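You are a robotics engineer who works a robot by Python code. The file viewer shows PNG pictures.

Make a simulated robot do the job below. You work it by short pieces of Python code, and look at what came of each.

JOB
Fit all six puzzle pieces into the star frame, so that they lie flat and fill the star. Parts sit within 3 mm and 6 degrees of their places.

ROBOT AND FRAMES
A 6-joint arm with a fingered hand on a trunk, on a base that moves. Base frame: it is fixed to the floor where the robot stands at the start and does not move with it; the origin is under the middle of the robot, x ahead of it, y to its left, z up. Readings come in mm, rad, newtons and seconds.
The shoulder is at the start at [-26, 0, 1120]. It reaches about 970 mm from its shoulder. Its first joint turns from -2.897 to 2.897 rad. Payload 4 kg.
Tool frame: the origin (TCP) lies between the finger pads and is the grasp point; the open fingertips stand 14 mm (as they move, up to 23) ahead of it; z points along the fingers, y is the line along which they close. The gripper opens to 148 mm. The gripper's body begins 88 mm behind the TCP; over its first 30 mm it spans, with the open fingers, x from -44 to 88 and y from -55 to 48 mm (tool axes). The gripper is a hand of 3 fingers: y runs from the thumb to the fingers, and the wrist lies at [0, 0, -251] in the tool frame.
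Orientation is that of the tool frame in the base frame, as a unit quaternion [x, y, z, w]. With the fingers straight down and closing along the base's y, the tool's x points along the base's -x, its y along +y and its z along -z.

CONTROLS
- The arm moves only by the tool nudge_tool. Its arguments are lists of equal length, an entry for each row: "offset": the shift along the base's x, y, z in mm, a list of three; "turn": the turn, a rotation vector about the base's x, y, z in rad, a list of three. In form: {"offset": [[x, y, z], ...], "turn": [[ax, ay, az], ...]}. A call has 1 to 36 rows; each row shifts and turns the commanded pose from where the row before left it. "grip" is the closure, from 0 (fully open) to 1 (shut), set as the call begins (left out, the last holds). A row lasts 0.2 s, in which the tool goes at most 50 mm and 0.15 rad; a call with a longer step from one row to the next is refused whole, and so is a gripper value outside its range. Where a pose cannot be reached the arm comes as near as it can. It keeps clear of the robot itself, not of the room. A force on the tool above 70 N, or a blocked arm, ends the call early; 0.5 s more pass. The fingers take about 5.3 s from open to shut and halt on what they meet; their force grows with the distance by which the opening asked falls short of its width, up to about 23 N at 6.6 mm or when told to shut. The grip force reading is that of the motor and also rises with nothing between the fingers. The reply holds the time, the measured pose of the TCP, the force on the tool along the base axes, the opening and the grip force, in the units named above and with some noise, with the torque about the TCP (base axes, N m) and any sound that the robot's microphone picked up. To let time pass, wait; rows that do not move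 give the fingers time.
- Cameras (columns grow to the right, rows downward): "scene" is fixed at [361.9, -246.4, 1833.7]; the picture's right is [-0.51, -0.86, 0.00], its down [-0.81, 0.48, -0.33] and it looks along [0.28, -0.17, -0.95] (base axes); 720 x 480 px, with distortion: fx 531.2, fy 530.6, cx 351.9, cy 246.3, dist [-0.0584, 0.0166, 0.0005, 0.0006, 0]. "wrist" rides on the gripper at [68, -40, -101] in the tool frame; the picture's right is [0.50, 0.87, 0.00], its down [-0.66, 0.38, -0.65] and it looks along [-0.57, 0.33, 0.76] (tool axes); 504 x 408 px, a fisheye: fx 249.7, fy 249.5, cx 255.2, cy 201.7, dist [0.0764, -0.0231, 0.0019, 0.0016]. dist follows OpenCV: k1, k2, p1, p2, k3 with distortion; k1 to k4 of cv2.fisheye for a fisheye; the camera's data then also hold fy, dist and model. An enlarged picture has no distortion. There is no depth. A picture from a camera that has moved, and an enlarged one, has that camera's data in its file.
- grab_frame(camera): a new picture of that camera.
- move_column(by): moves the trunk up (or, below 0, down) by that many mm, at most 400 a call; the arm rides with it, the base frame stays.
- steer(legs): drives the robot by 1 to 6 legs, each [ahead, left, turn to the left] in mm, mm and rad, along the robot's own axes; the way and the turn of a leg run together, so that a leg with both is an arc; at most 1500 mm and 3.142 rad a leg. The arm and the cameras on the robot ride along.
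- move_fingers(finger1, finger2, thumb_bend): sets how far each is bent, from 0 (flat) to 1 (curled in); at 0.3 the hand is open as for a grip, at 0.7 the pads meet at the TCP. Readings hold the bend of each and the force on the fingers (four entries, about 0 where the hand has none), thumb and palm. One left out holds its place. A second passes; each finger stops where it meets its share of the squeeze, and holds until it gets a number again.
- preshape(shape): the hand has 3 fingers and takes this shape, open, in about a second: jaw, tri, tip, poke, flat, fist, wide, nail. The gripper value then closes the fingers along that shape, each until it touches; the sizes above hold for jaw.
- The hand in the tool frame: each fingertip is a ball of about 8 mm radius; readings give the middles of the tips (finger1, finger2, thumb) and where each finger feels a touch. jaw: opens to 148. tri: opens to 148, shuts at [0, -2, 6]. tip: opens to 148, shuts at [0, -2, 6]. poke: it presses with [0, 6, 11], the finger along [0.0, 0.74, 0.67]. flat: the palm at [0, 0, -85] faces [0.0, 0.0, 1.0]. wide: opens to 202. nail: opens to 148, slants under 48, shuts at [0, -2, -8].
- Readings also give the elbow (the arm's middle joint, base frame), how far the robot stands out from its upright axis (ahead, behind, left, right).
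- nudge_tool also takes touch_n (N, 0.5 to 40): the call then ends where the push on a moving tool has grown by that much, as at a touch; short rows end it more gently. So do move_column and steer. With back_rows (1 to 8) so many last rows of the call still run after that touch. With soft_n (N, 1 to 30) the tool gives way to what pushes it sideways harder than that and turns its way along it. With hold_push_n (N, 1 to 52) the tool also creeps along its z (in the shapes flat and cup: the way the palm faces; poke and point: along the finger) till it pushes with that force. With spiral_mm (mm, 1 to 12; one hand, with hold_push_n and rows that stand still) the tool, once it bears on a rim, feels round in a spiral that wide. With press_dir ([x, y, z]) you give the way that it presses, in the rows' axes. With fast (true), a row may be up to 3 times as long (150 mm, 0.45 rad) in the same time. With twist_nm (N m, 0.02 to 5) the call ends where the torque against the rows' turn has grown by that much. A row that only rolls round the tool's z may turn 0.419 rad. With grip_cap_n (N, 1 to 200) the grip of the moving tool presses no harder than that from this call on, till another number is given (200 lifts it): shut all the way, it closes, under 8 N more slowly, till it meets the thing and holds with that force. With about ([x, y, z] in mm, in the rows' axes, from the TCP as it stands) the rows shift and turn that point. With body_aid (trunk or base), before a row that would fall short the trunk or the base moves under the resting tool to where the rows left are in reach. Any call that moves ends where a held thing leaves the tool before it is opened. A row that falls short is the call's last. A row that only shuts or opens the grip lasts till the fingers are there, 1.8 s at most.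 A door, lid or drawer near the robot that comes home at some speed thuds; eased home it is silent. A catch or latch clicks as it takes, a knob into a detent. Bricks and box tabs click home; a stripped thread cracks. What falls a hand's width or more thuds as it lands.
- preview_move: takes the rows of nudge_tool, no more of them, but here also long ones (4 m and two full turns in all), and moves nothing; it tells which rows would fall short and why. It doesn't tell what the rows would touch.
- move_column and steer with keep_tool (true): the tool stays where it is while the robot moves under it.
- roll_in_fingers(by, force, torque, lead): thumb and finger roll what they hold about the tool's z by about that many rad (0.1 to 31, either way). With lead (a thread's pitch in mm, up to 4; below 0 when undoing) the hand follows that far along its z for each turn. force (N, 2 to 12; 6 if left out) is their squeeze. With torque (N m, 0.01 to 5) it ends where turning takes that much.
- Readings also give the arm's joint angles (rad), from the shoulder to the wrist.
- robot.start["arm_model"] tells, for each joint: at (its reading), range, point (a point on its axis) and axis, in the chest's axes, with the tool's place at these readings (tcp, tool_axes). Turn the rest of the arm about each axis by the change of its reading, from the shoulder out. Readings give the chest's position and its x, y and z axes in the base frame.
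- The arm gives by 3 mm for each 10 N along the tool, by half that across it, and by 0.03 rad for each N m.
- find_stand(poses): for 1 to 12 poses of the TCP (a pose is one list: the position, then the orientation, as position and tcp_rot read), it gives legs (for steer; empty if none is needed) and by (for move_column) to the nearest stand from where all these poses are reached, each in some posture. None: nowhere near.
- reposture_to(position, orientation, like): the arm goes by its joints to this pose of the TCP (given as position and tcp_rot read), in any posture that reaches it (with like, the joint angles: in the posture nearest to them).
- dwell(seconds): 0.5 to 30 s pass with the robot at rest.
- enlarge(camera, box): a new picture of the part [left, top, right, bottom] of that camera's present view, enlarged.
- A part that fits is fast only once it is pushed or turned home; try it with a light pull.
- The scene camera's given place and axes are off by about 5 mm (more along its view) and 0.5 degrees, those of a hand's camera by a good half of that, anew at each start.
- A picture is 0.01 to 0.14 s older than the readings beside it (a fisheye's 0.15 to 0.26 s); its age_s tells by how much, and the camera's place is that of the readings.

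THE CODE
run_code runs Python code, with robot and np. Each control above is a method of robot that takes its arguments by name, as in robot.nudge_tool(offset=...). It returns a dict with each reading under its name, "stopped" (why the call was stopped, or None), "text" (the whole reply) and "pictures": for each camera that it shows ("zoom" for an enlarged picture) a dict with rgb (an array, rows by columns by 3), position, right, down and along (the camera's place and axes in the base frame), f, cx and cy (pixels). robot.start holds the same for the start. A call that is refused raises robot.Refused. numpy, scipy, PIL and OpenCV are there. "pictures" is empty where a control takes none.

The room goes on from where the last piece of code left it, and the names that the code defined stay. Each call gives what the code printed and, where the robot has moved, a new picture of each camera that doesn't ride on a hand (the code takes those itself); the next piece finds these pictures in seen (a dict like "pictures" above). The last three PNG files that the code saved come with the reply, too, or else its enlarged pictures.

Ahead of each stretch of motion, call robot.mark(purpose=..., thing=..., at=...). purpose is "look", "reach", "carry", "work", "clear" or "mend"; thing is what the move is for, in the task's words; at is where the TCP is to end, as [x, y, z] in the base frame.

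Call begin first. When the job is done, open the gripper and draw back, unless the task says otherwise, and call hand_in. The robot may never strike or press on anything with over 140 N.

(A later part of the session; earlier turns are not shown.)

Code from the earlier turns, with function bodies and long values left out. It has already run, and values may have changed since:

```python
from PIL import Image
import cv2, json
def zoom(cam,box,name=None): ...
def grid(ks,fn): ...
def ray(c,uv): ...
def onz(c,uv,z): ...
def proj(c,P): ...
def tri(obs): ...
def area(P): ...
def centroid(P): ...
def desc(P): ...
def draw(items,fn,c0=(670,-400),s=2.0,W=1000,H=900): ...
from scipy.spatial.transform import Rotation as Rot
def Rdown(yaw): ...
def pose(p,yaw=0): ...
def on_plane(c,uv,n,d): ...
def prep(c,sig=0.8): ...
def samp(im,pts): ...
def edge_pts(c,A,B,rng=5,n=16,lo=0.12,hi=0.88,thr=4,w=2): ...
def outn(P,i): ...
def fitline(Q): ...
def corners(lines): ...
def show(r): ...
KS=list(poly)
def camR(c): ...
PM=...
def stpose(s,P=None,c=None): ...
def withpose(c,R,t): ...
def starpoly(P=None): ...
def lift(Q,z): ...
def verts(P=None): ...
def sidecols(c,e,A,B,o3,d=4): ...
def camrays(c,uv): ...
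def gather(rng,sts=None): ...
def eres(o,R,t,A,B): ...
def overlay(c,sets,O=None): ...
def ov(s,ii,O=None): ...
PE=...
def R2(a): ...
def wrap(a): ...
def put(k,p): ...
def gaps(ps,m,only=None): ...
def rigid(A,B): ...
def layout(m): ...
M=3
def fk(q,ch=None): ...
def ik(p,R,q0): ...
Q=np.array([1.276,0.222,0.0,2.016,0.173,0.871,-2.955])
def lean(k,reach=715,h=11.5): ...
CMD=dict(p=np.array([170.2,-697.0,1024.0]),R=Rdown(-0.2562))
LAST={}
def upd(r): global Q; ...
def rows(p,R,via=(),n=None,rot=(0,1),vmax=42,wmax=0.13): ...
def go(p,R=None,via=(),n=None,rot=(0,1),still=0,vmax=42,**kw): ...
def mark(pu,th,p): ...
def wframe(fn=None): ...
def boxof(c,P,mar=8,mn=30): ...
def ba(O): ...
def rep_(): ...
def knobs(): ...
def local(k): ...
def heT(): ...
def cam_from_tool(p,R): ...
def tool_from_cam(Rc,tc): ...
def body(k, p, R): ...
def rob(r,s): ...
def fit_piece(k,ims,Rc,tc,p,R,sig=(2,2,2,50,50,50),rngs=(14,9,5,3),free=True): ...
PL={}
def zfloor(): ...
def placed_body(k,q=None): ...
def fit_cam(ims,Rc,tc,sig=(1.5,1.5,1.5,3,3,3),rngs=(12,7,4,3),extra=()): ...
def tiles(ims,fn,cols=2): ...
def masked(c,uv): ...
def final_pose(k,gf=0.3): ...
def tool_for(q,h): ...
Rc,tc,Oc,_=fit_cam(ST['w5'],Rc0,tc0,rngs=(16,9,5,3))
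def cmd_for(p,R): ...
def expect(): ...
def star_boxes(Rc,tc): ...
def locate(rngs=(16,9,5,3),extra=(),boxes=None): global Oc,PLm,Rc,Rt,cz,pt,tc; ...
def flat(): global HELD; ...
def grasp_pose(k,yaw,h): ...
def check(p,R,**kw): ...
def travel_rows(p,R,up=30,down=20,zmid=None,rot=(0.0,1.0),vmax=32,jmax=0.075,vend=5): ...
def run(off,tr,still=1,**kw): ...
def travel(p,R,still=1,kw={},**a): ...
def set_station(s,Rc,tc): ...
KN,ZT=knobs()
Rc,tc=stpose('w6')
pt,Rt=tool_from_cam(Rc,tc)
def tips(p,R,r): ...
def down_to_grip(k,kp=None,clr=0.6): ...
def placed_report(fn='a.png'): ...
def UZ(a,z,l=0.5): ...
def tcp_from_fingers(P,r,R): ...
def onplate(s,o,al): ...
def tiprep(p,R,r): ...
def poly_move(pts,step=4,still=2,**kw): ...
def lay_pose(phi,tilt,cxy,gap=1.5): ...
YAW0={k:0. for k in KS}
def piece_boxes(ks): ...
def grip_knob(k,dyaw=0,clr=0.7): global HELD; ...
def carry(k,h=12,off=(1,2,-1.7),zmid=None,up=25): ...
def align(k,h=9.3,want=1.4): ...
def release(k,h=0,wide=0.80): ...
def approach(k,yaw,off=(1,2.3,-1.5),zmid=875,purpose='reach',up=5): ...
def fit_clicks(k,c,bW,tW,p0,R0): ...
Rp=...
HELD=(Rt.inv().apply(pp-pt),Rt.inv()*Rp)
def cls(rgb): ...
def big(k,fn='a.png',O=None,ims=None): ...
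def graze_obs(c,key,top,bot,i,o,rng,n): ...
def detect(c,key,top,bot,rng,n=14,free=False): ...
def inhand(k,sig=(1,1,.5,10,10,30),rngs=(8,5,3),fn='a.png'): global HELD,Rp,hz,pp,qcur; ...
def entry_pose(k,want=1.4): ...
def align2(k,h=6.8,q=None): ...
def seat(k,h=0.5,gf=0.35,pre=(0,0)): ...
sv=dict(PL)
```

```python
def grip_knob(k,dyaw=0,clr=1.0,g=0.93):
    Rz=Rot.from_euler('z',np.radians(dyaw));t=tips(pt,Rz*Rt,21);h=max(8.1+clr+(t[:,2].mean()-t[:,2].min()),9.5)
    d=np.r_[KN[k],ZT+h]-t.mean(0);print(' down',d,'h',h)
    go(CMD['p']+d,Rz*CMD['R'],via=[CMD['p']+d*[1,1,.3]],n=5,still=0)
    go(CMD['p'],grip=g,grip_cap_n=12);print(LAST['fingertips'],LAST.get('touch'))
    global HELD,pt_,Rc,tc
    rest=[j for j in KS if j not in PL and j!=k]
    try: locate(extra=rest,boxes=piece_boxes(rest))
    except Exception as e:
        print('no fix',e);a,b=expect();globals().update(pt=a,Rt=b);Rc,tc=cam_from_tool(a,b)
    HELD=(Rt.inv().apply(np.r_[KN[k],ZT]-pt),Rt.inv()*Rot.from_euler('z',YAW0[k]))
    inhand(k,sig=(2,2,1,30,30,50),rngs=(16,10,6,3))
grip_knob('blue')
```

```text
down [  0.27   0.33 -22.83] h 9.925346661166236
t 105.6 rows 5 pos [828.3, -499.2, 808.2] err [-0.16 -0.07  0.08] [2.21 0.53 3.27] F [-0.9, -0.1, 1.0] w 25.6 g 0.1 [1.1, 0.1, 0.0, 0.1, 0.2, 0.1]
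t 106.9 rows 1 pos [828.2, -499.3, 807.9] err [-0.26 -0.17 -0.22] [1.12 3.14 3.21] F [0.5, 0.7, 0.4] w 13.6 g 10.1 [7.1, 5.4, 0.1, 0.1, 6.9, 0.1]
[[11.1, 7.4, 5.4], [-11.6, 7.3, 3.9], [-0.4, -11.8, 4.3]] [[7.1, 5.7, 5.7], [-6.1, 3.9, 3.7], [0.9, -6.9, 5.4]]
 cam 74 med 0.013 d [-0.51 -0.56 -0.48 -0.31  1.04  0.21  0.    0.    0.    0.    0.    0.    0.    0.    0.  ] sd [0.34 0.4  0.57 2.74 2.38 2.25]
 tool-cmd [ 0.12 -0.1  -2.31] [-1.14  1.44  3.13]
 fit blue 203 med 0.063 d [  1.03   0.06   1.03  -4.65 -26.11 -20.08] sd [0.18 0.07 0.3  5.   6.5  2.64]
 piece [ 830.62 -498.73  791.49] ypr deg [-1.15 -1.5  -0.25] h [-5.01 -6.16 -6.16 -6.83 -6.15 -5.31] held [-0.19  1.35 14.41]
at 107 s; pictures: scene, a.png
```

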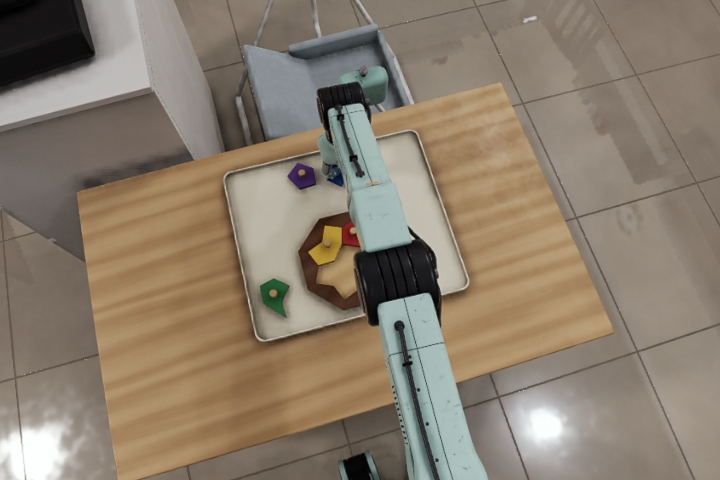

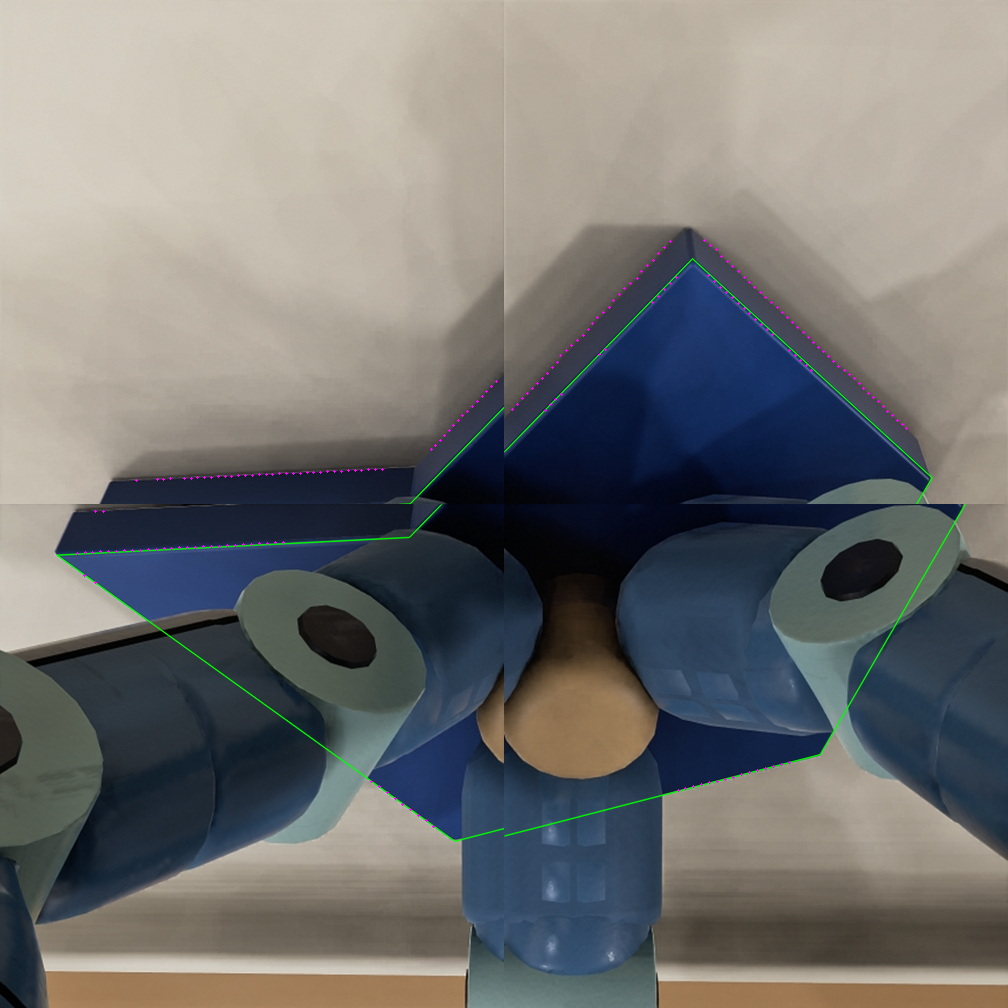

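```python
carry('blue',h=12,off=(1.8,2.8,-1.8),zmid=882,up=25);print(LAST['fingertips'],Q)
```

```text
entry [-0.83 -2.96 -0.  ] best 1.40 min gap 1.50
t 112.3 rows 26 pos [624.2, -367.3, 826.3] err [ 0.4  -0.83  0.79] F [-0.01, 0.0, -0.36] w 14.4 g 11.9 [10.3, 7.4, 0.0, 0.0, 9.7, 0.0]
 cam 306 med 0.018 d [-1.28 -0.83 -0.27 -0.49  0.15  4.55  0.09 -0.23  3.14 -0.89 -1.2   2.08 -0.01 -0.31 -1.93] sd [0.22 0.15 0.14 0.76 0.78 1.15]
 tool-cmd [ 0.9   1.94 -2.03] [-0.49  0.15  4.55]
 fit blue 191 med 0.025 d [ -0.08  -0.18   0.54 -21.13   2.45  10.  ] sd [ 0.1   0.27  0.63 10.24 13.95  5.02]
 piece [ 625.68 -366.13  809.65] ypr deg [-72.27  -1.14  -0.51] h [13.06 12.33 12.14 11.46 11.86 12.59] held [-0.41  1.37 13.88]
 gaps {('blue', 1, 'F'): array([4.92, 4.35]), ('blue', 2, 'F'): array([1.49, 0.95]), ('blue', 3, 'F'): array([5.  , 4.42]), ('blue', 4, 'yellow'): array([2.55, 2.29])}
[[11.1, 7.4, 5.4], [-11.6, 7.3, 3.9], [-0.4, -11.8, 4.3]] [-0.09  0.65  0.    1.83 -0.12  0.52  0.4 ]
at 112 s; pictures: scene, b.png, a.png
```

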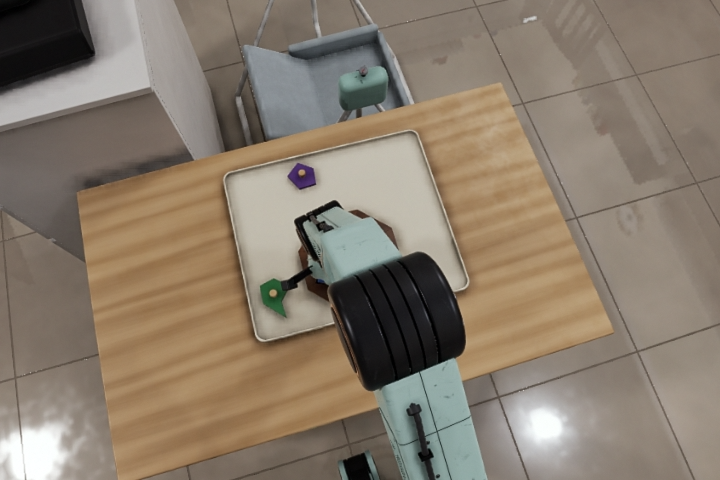

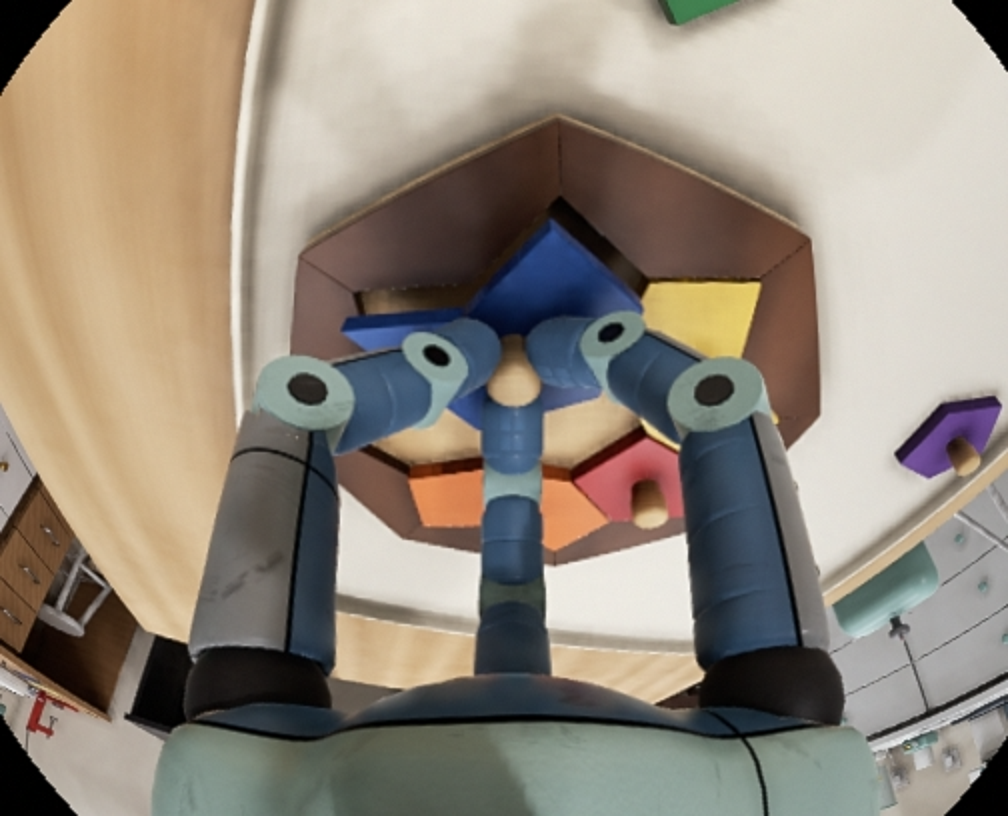

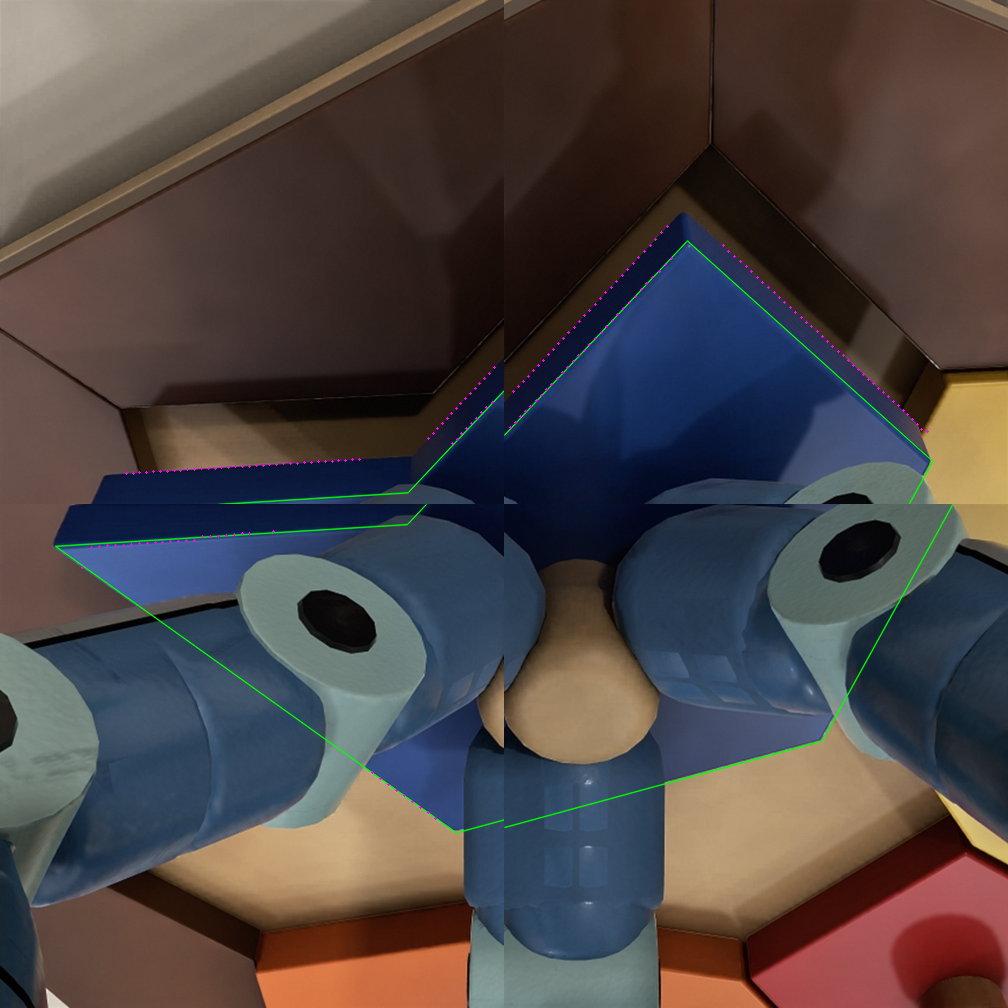

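```python
def cls(rgb):
    rgb=np.clip(np.atleast_2d(rgb),0,255).astype(np.float32)/255
    h,s,v=cv2.cvtColor(rgb[None],cv2.COLOR_RGB2HSV)[0].T
    return {'orange':(h>8)&(h<28)&(((s>.52)&(v>.3))|((s>.68)&(v>.15))),'purple':(h>252)&(h<305)&(s>.2),'blue':(h>214)&(h<246)&(s>.25),
     'yellow':(h>38)&(h<56)&(s>.5),'red':((h>340)|(h<8))&(s>.4),'green':(h>95)&(h<160)&(s>.18),
     'frame':((h<32)|(h>335))&(v<.55),'light':((h>20)&(h<70)&(s<.68)&(v>.25))|((s<.2)&(v>.22))}
inhand('blue',sig=(1,1,1,30,30,30),rngs=(6,4),fn='c.png')
V=verts();sets=[(V['in',1],(0,255,255))]+[(placed_body(j)[0],(255,255,255)) for j in PL]
tiles([overlay(withpose(c,Rc,tc),sets,[o for o in Oc if o['im']==i]) for i,c in sorted(enumerate(cz),key=lambda a:-sum(len(o['uv']) for o in Oc if o['im']==a[0]))[:6]],'b.png',3)
def seat(k,h=0.5,gf=0.35,pre=(0,0)):
    if np.abs(Rp.as_euler('ZYX')[1:]).max()<0.012: flat()
    p,R=cmd_for(*tool_for(final_pose(k,gf),h));d=p-CMD['p'];rv=(R*CMD['R'].inv()).as_rotvec();print(' seat',d,rv*1000)
    d1=d[2]+3.0;n=max(2,int(np.ceil(-d1/2.5)));off=np.zeros((n+3,3));off[:n,2]=d1/n;off[0,:2]=pre;off[n:,2]=[-1.4,-1.0,-0.6];off[n:,:2]=np.outer([.25,.45,.3],d[:2]-pre)
    tr=np.zeros((n+3,3));tr[0]=rv
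    run(off,tr,still=2)
    locate();inhand(k,sig=(1,1,.5,30,30,30),rngs=(8,4))
if min(g.min() for g in gaps({**PL,'blue':qcur},M,only='blue').values())>0.5: seat('blue',pre=(0.6,0.2),gf=0.3)
```

```text
fit blue 212 med 0.036 d [-0.01 -0.02 -0.11  1.58  6.   -1.93] sd [0.09 0.18 0.34 8.47 4.03 2.34]
 piece [ 625.67 -366.15  809.54] ypr deg [-72.37  -0.95  -0.81] h [12.95 12.53 12.14 11.37 11.57 12.29] held [-0.44  1.37 13.99]
 gaps {('blue', 1, 'F'): array([4.84, 4.33]), ('blue', 2, 'F'): array([1.45, 0.98]), ('blue', 3, 'F'): array([5.01, 4.5 ]), ('blue', 4, 'yellow'): array([2.55, 2.36])}
 seat [  1.72   3.76 -11.68] [ 19.96  -8.74 -12.49]
t 114.2 rows 9 pos [624.1, -363.3, 813.6] err [-1.42 -0.59 -0.23] F [0.42, -0.56, 0.24] w 14.8 g 11.7 [10.9, 8.0, 0.0, 0.0, 10.3, 0.0]
 cam 293 med 0.019 d [-0.2   0.12 -0.52 -0.89 -2.93 -1.61  0.06 -0.13  5.38 -0.86 -1.05  2.33  0.08 -0.3  -0.9 ] sd [0.23 0.2  0.16 0.91 0.84 1.25]
 tool-cmd [ 0.87  1.96 -2.46] [-1.39 -2.78  2.94]
 fit blue 128 med 0.023 d [ 0.11 -0.07  0.23  2.5  13.34  5.05] sd [0.09 0.25 0.38 7.36 3.64 3.09]
 piece [ 627.6  -362.2   797.65] ypr deg [-72.9    0.26  -0.54] h [ 0.36  0.84  0.48  0.29 -0.04 -0.01] held [-0.46  1.5  13.76]
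 gaps {('blue', 1, 'F'): array([0.53, 0.35]), ('blue', 2, 'F'): array([0.4 , 0.26]), ('blue', 3, 'F'): array([0.43, 0.25]), ('blue', 4, 'yellow'): array([1.4 , 1.52])}
at 114 s; pictures: scene, c.png, b.png, a.png
```

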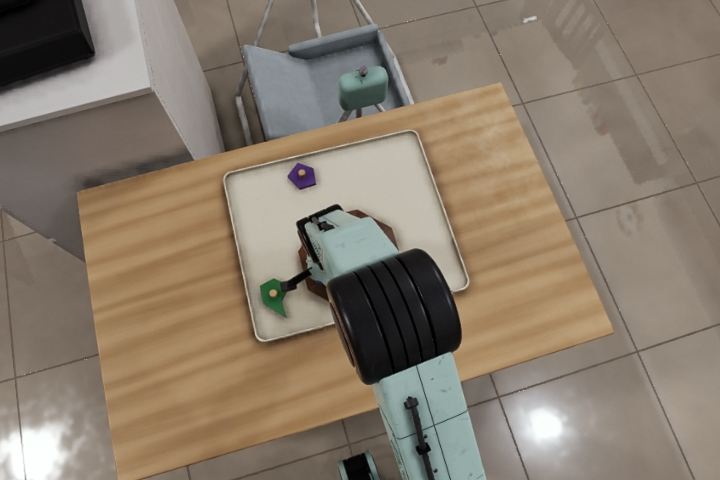

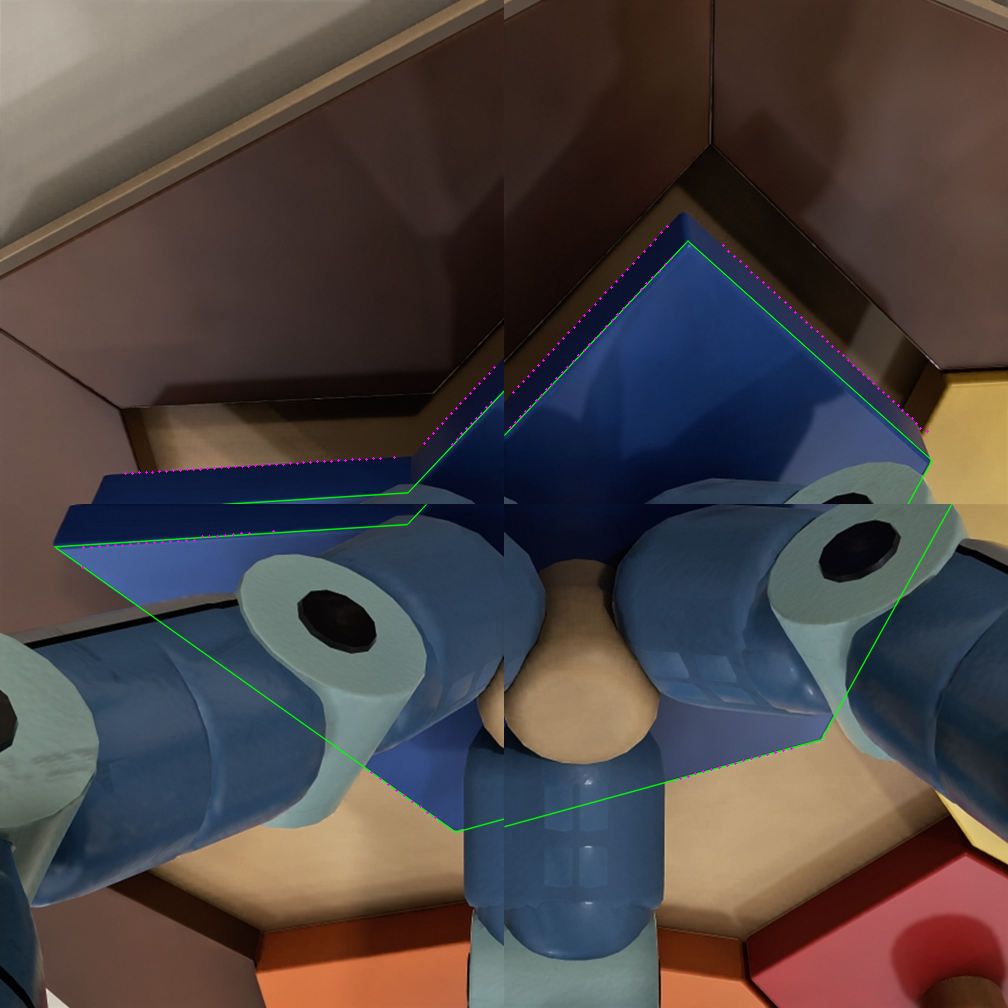

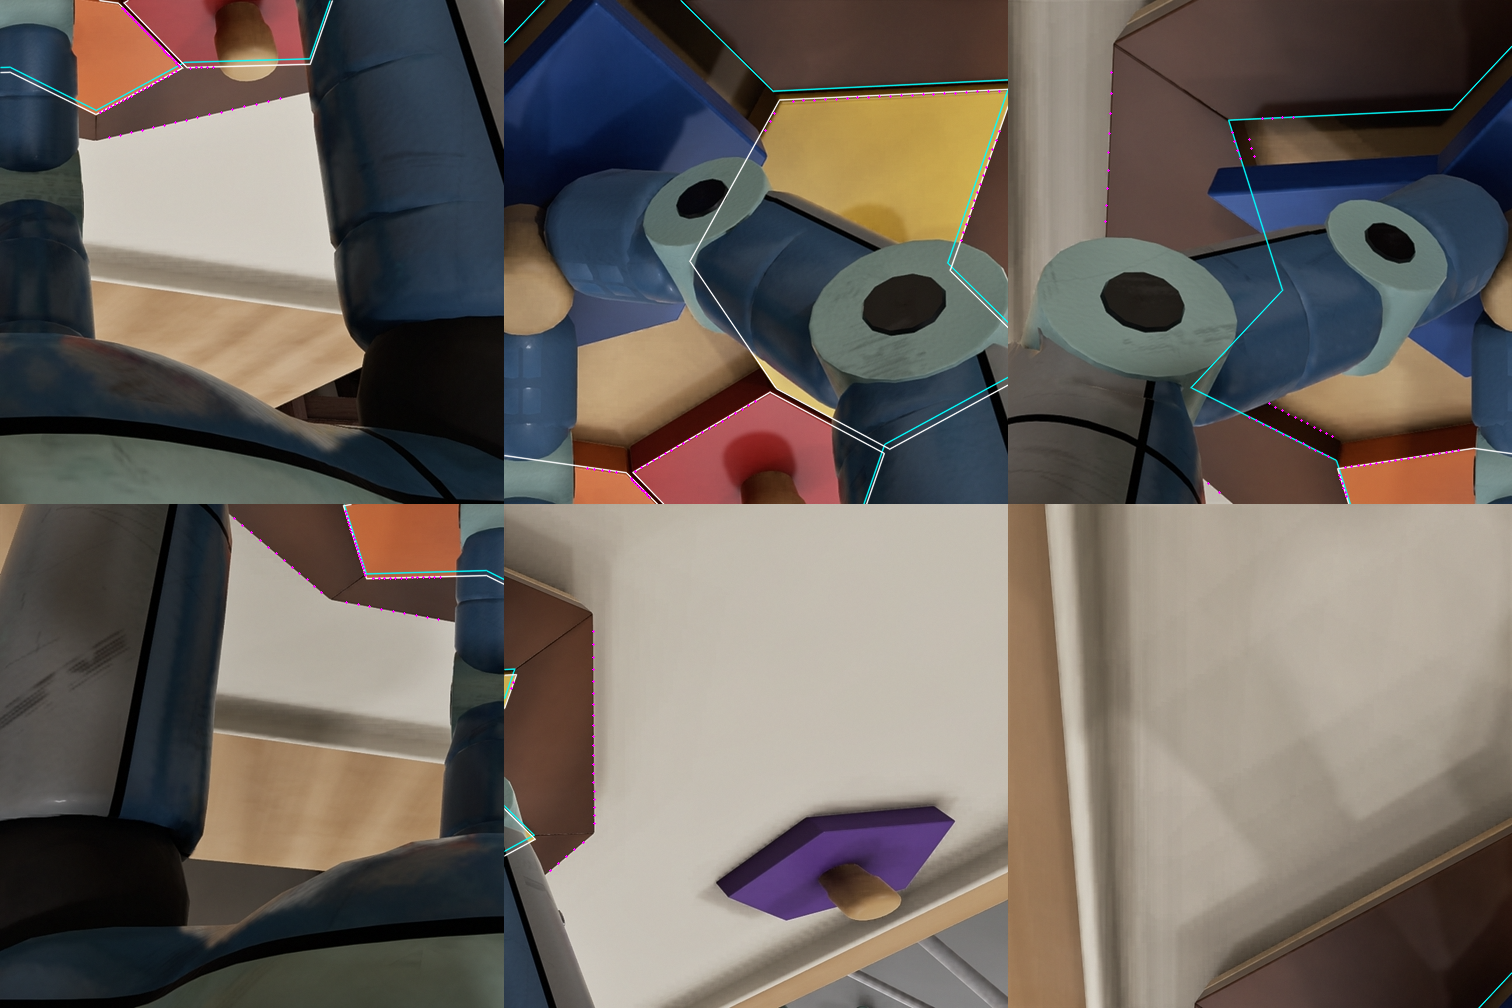

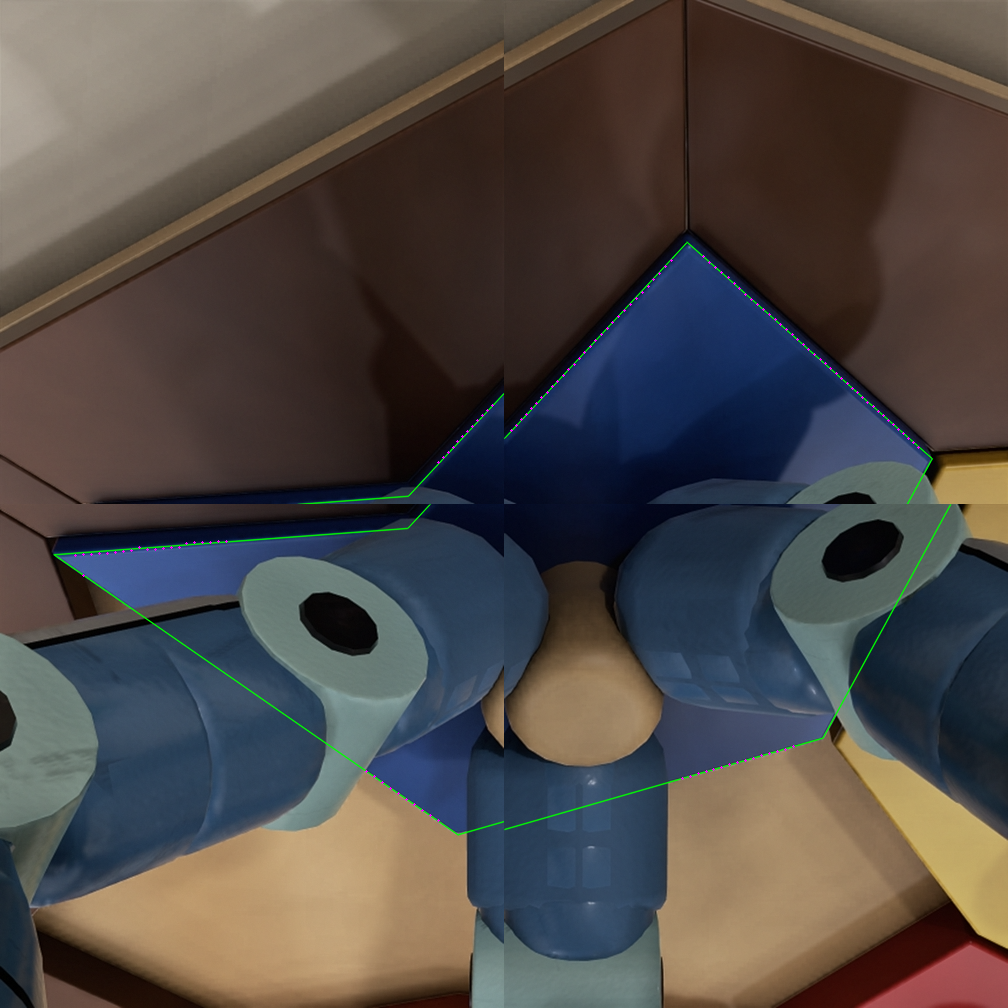

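```python
release('blue',0.2,wide=0.82)
locate(rngs=(16,9,5,3));print(PLm);dv=np.abs(PLm['blue']-PL['blue']);PL['blue']=PLm['blue'];print(gaps(PL,M,only='blue'));wframe('c.png')
if dv[:2].max()<1: approach('green',-100,off=(0.8,2.0,-2.2),zmid=868)
```

```text
t 117.2 rows 11 pos [623.8, -363.4, 840.1] err [-1.72 -0.69 -0.63] F [-0.9, 0.8, -0.3] w 25.8 g 0.1 [0.1, 0.0, 0.0, 0.0, 0.1, 0.0]
 cam 375 med 0.022 d [-0.4   0.09 -2.49 -0.3  -0.89  0.99  0.01 -0.14  3.29 -1.46 -0.32  3.59  0.05 -0.26 -0.68 -0.13  0.02 -1.49] sd [0.21 0.25 0.19 1.1  0.9  1.16]
 tool-cmd [ 0.64  2.03 -4.91] [-1.69 -3.66  3.93]
{'yellow': array([ 690.97, -384.71,    2.07]), 'red': array([ 686.19, -444.31,   -2.05]), 'orange': array([ 630.52, -463.45,    0.36]), 'blue': array([ 627.48, -362.18,   -1.27])}
{('blue', 1, 'F'): array([0.45, 0.32]), ('blue', 2, 'F'): array([0.35, 0.27]), ('blue', 3, 'F'): array([0.43, 0.3 ]), ('blue', 4, 'yellow'): array([1.42, 1.59])}
 lean 0.0
t 119.9 rows 13 pos [655.0, -243.2, 830.8] err [-1.25 -0.29 -0.36] F [-0.33, -0.1, -0.24] w 25.8 g 0.1 [0.0, 0.0, 0.0, 0.0, 0.0, 0.1]
 cam 575 med 0.074 d [-0.55  1.02  0.02  0.61 -1.94  3.78  0.15 -0.47  0.65 -1.43 -0.63  3.36  0.16 -0.38 -1.09  0.34 -0.17  5.21] sd [0.15 0.08 0.33 0.76 0.52 0.44]
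 tool-cmd [ 0.74  3.2  -2.17] [ 0.61 -1.94  3.78]
[-0.04  1.2  32.53] [-0.32  0.69  0.    1.73 -0.07  0.59  0.29]
at 120 s; pictures: scene, c.png, b.png, a.png
```

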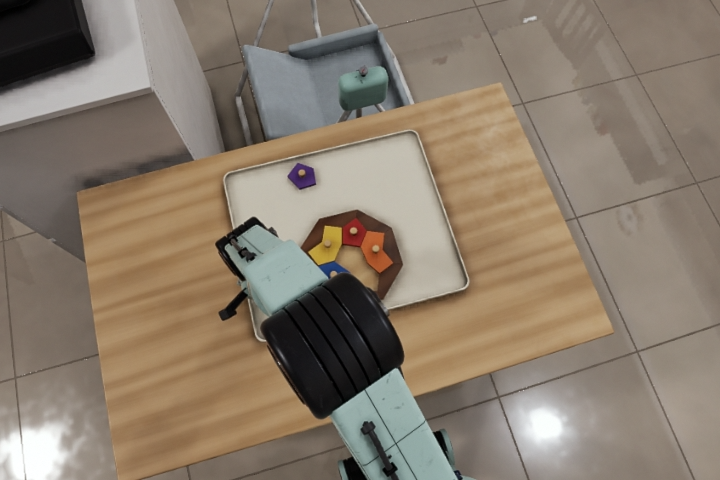

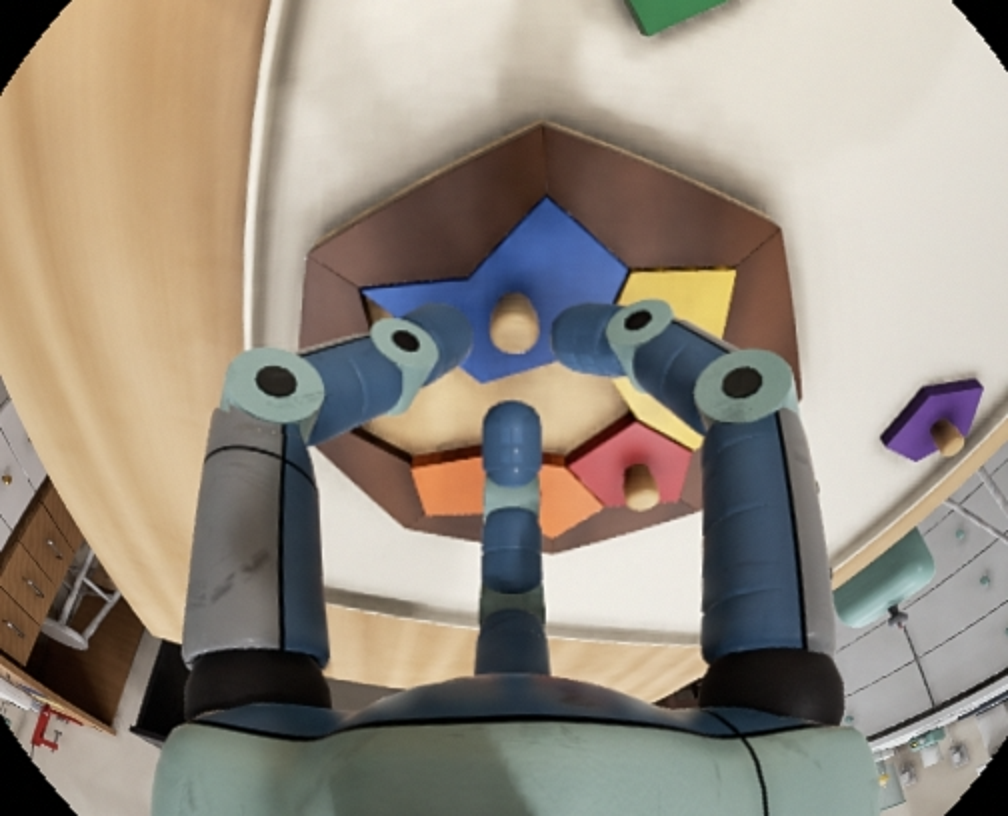

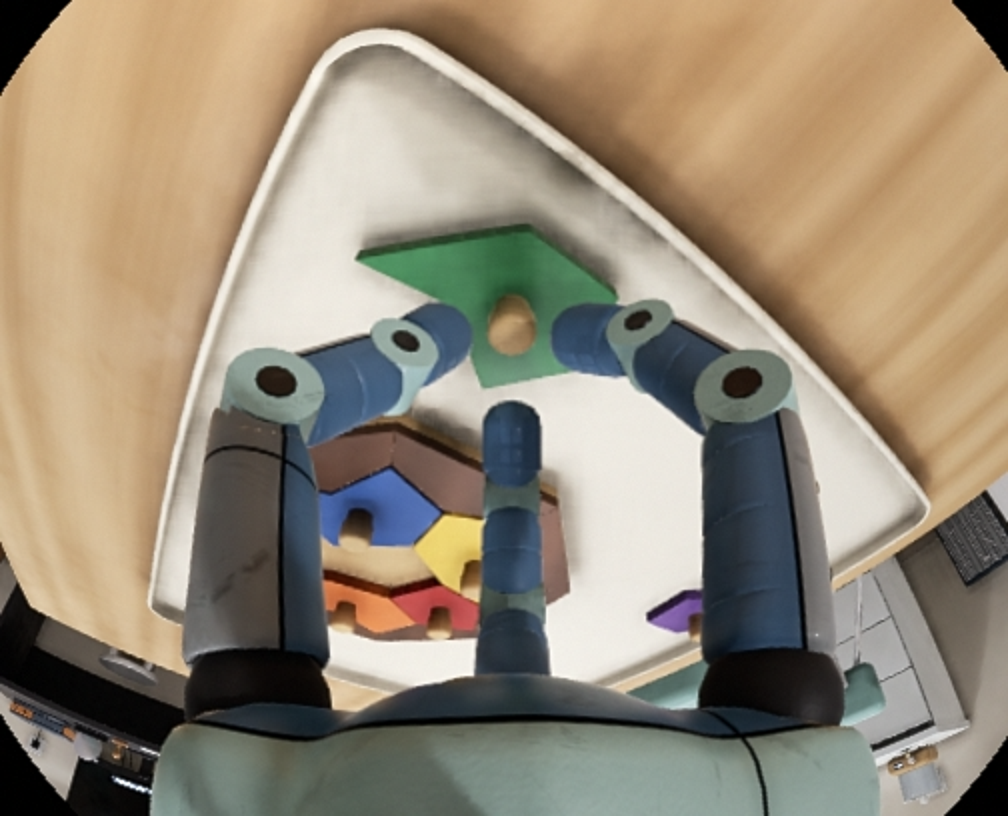

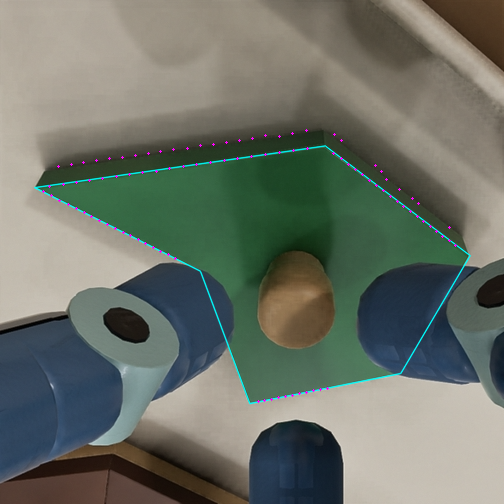

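```python
_det2=detect
def detect(c,key,top,bot,rng,n=14,free=False):
    O=_det2(c,key,top,bot,rng,n,free)
    if key in PL and rng>2:
        O=[x for x in O if not any((a==key and e==x['i'] and b in PL) or (b==key and f==x['i'] and a in PL) for a,e,b,f in PE)]
    return O
zs=zoom('scene',[305,207,411,278])
for k in ['yellow','red','orange']:
    a,b,_=fit_piece(k,[zs],*stpose('S'),np.r_[PL[k][:2],zfloor()+PM['z'][1]],Rot.from_euler('z',PL[k][2]),sig=(1,1,.01,.1,.1,30),rngs=(3,2))
Image.fromarray(zs['rgb']).save('c.png')
grip_knob('green')
```

```text
fit yellow 280 med 0.038 d [ 0.27 -0.14 -0.    0.    0.    2.54] sd [0.02 0.02 0.01 0.1  0.1  0.66]
 fit red 221 med 0.096 d [ 0.15  0.09  0.   -0.    0.01 -8.23] sd [0.03 0.02 0.01 0.1  0.1  1.33]
 fit orange 233 med 0.024 d [ 0.33 -0.27 -0.    0.    0.    0.32] sd [0.02 0.01 0.01 0.1  0.1  0.62]
 down [  0.04  -1.2  -23.03] h 9.5
t 121.3 rows 5 pos [655.8, -244.3, 807.0] err [-0.5  -0.19 -1.13] [ 1.29 -1.53  3.2 ] F [-0.6, -0.4, 0.0] w 25.8 g 0.0 [0.0, 0.1, 0.0, 0.1, 0.0, 0.0]
t 122.6 rows 1 pos [655.8, -244.2, 807.0] err [-0.5  -0.09 -1.13] [ 1.29 -1.53  3.2 ] F [-0.2, -0.5, 0.0] w 13.1 g 9.2 [8.6, 8.0, 0.0, 0.0, 8.0, 0.1]
[[11.4, 7.1, 4.7], [-11.3, 5.4, 5.5], [0.2, -12.4, 5.6]] [[7.2, 3.8, 4.4], [-5.3, 3.4, 4.8], [1.6, -7.0, 5.8]]
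 cam 308 med 0.042 d [ 0.5  -0.55 -0.66  0.1  -0.12 -1.32  0.06 -0.42 -1.14 -0.13 -0.36 -1.9   0.21 -0.36 -5.03  0.06 -0.19 -4.48] sd [0.49 0.29 0.36 1.04 0.75 1.41]
 tool-cmd [ 1.16  2.62 -2.83] [ 0.7  -2.05  2.46]
 fit green 176 med 0.043 d [  0.94  -1.38   1.05   2.   -17.45 -36.88] sd [0.11 0.15 0.28 8.04 5.79 3.82]
 piece [ 657.99 -242.29  791.52] ypr deg [-2.11 -1.    0.13] h [-5.3  -5.86 -6.15 -6.74 -5.82 -5.22] held [-0.71  0.64 13.78]
at 123 s; pictures: scene, c.png, a.png
```

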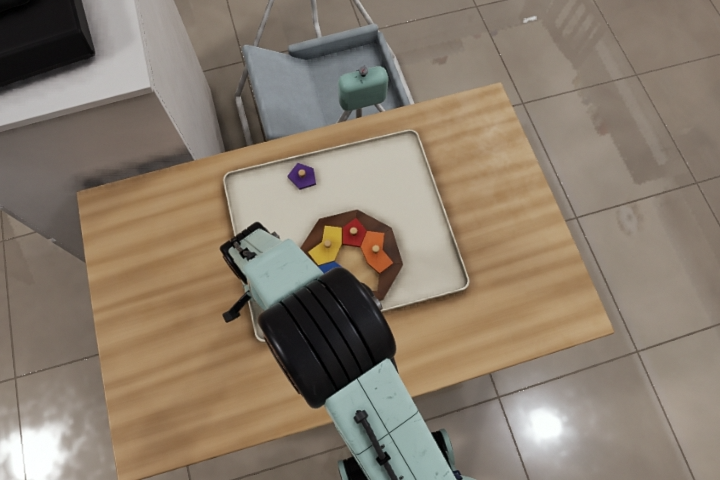

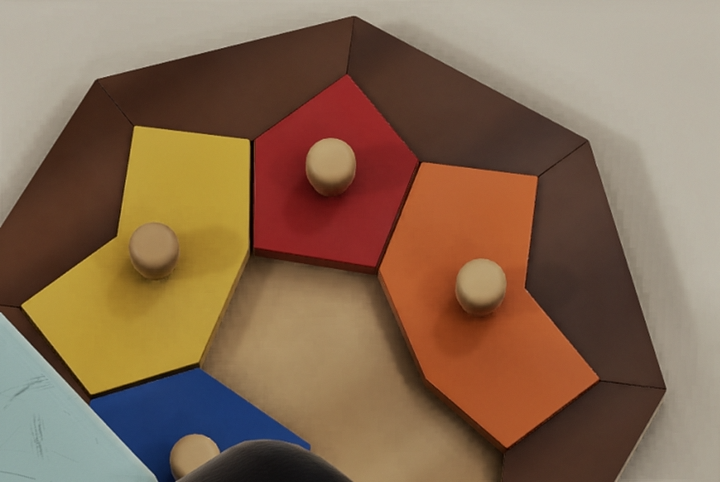

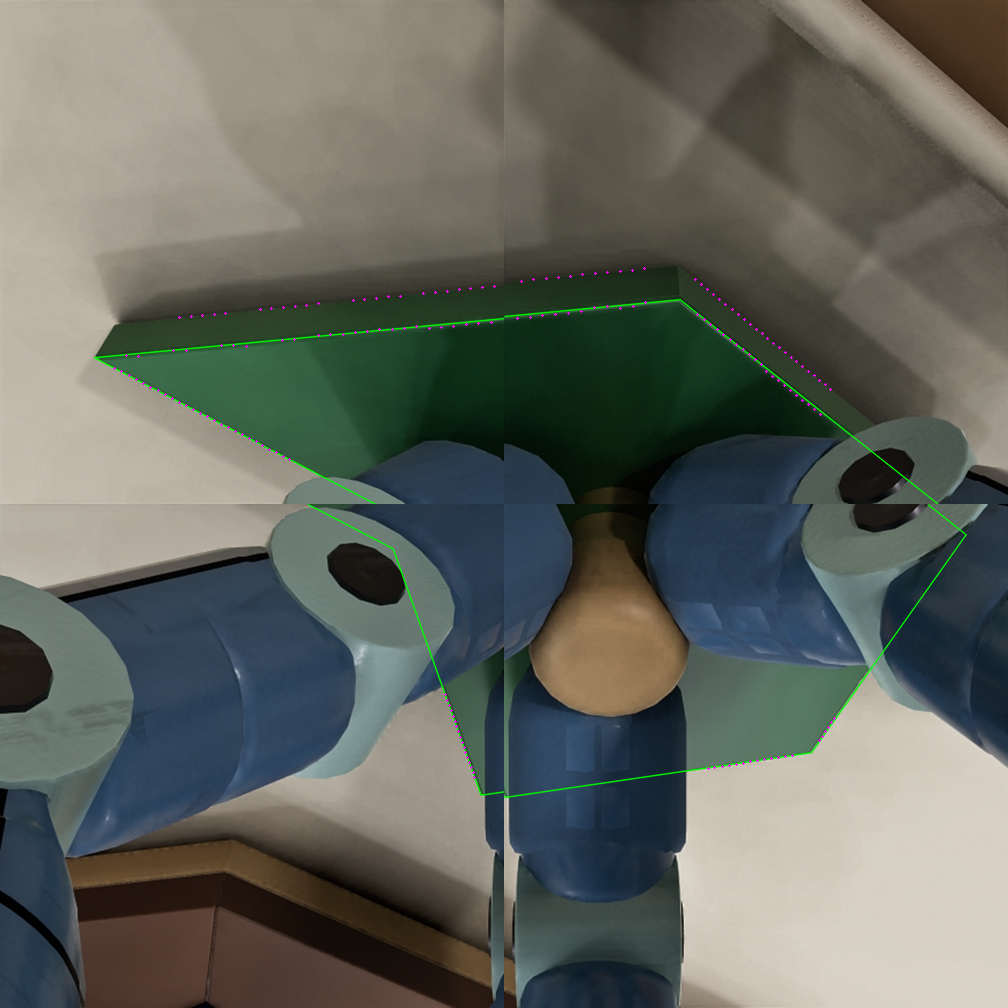

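```python
carry('green',h=12,off=(1.5,2.0,-2.3),zmid=880,up=28);print(LAST['fingertips'],Q)
```

```text
entry [1.13 0.15 0.01] best 1.05 min gap 1.03
t 126.6 rows 19 pos [591.8, -410.7, 825.8] err [ 0.52 -0.63  0.36] F [-0.23, -0.35, 0.03] w 12.5 g 8.2 [7.5, 6.5, 0.0, 0.0, 6.7, 0.0]
 cam 439 med 0.026 d [ 0.63 -0.11 -0.09 -3.26 -1.63  0.87 -0.19  0.1   3.32 -0.5   0.23 -0.72 -0.09 -0.03 -1.06 -0.08  0.19 -1.95] sd [0.23 0.19 0.08 0.93 1.06 1.06]
 tool-cmd [ 2.34  1.5  -2.32] [-3.26 -1.63  0.87]
 fit green 173 med 0.016 d [-0.05  0.06 -0.21  7.32  8.52  2.92] sd [0.13 0.12 0.24 5.44 8.99 3.75]
 piece [ 592.91 -409.12  809.12] ypr deg [-72.11   0.34  -0.3 ] h [11.66 11.95 11.91 12.08 11.65 11.49] held [-0.75  0.57 14.  ]
 gaps {('green', 0, 'F'): array([1.4, 1.1]), ('green', 1, 'F'): array([2.32, 1.93]), ('green', 2, 'F'): array([1.92, 1.62]), ('green', 3, 'blue'): array([1.01, 0.84]), ('orange', 4, 'green'): array([0.35, 0.5 ])}
[[11.4, 7.1, 4.7], [-11.3, 5.4, 5.5], [0.2, -12.4, 5.6]] [0.04 0.63 0.   1.89 0.03 0.49 1.08]
at 127 s; pictures: scene, b.png, a.png
```

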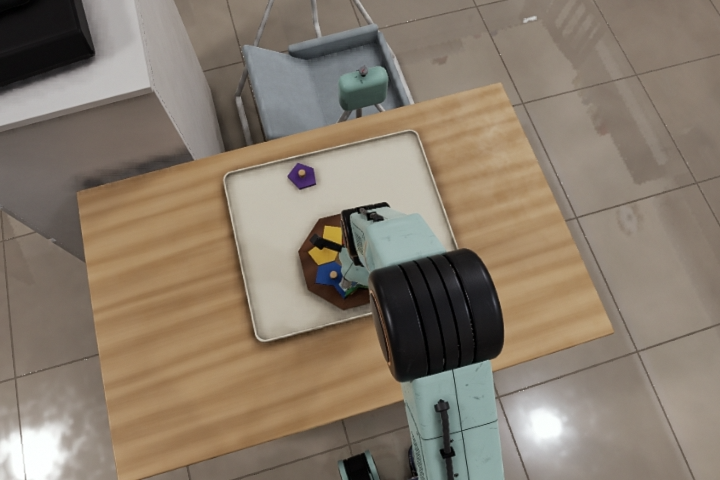

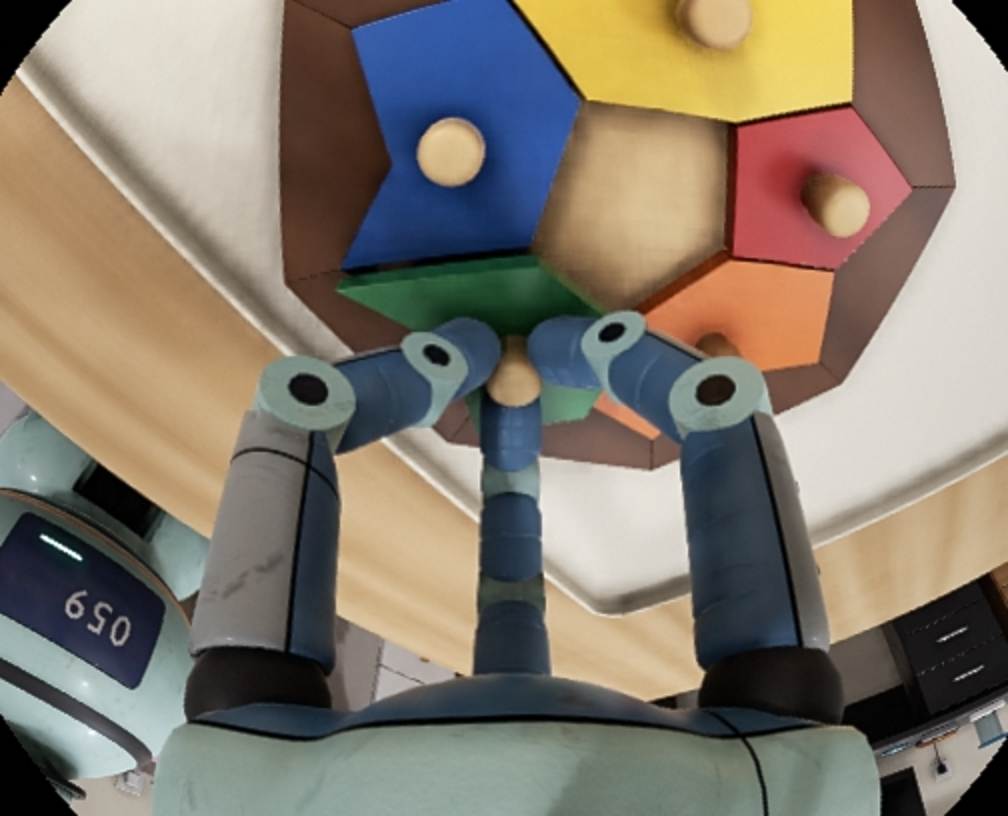

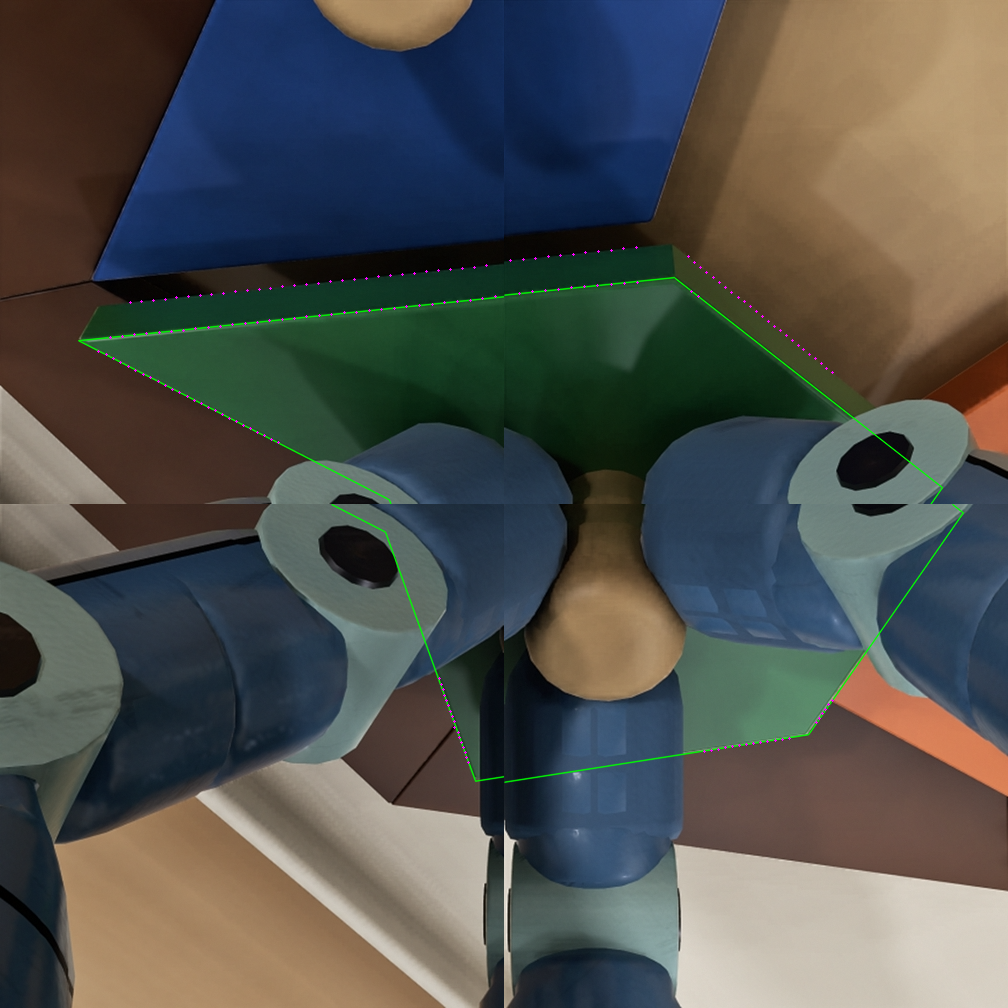

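```python
PLg=dict(PLm)
for k in PL: PL[k]=(PL[k]+PLm[k])/2
e=entry_pose('green');print(e-qcur)
seat('green',pre=(e-qcur)[:2],gf=0.3)
```

```text
entry [1.13 0.17 0.01] best 1.08 min gap 1.06
[-0.76  0.48 -0.  ]
 seat [ -1.9    0.31 -11.27] [ -0.02   0.03 -10.23]
t 128.5 rows 9 pos [588.4, -409.8, 813.4] err [-0.97 -0.04 -0.76] F [0.14, 0.39, 0.8] w 12.5 g 8.4 [7.8, 6.4, 0.0, 0.0, 6.4, 0.0]
 cam 490 med 0.036 d [-0.26  1.16 -0.73 -1.23 -1.41  1.91 -0.17  0.06  2.8  -0.28  0.02 -0.2  -0.12 -0.01 -1.34 -0.1   0.16 -1.19] sd [0.23 0.18 0.08 0.88 1.   1.15]
 tool-cmd [ 2.33  2.4  -3.08] [-4.48 -3.04  2.78]
 fit green 144 med 0.026 d [  0.2   -0.17   0.16 -13.49  -5.28  13.63] sd [0.16 0.16 0.32 5.42 8.75 3.93]
 piece [ 591.18 -408.05  797.25] ypr deg [-71.8   -0.92   0.11] h [ 0.39 -0.12 -0.4  -0.94 -0.1   0.46] held [-0.61  0.74 13.83]
 gaps {('green', 0, 'F'): array([1.21, 0.72]), ('green', 1, 'F'): array([0.62, 0.04]), ('green', 2, 'F'): array([ 0.31, -0.17]), ('green', 3, 'blue'): array([1.8 , 1.28]), ('orange', 4, 'green'): array([1.63, 1.97])}
at 129 s; pictures: scene, a.png
```

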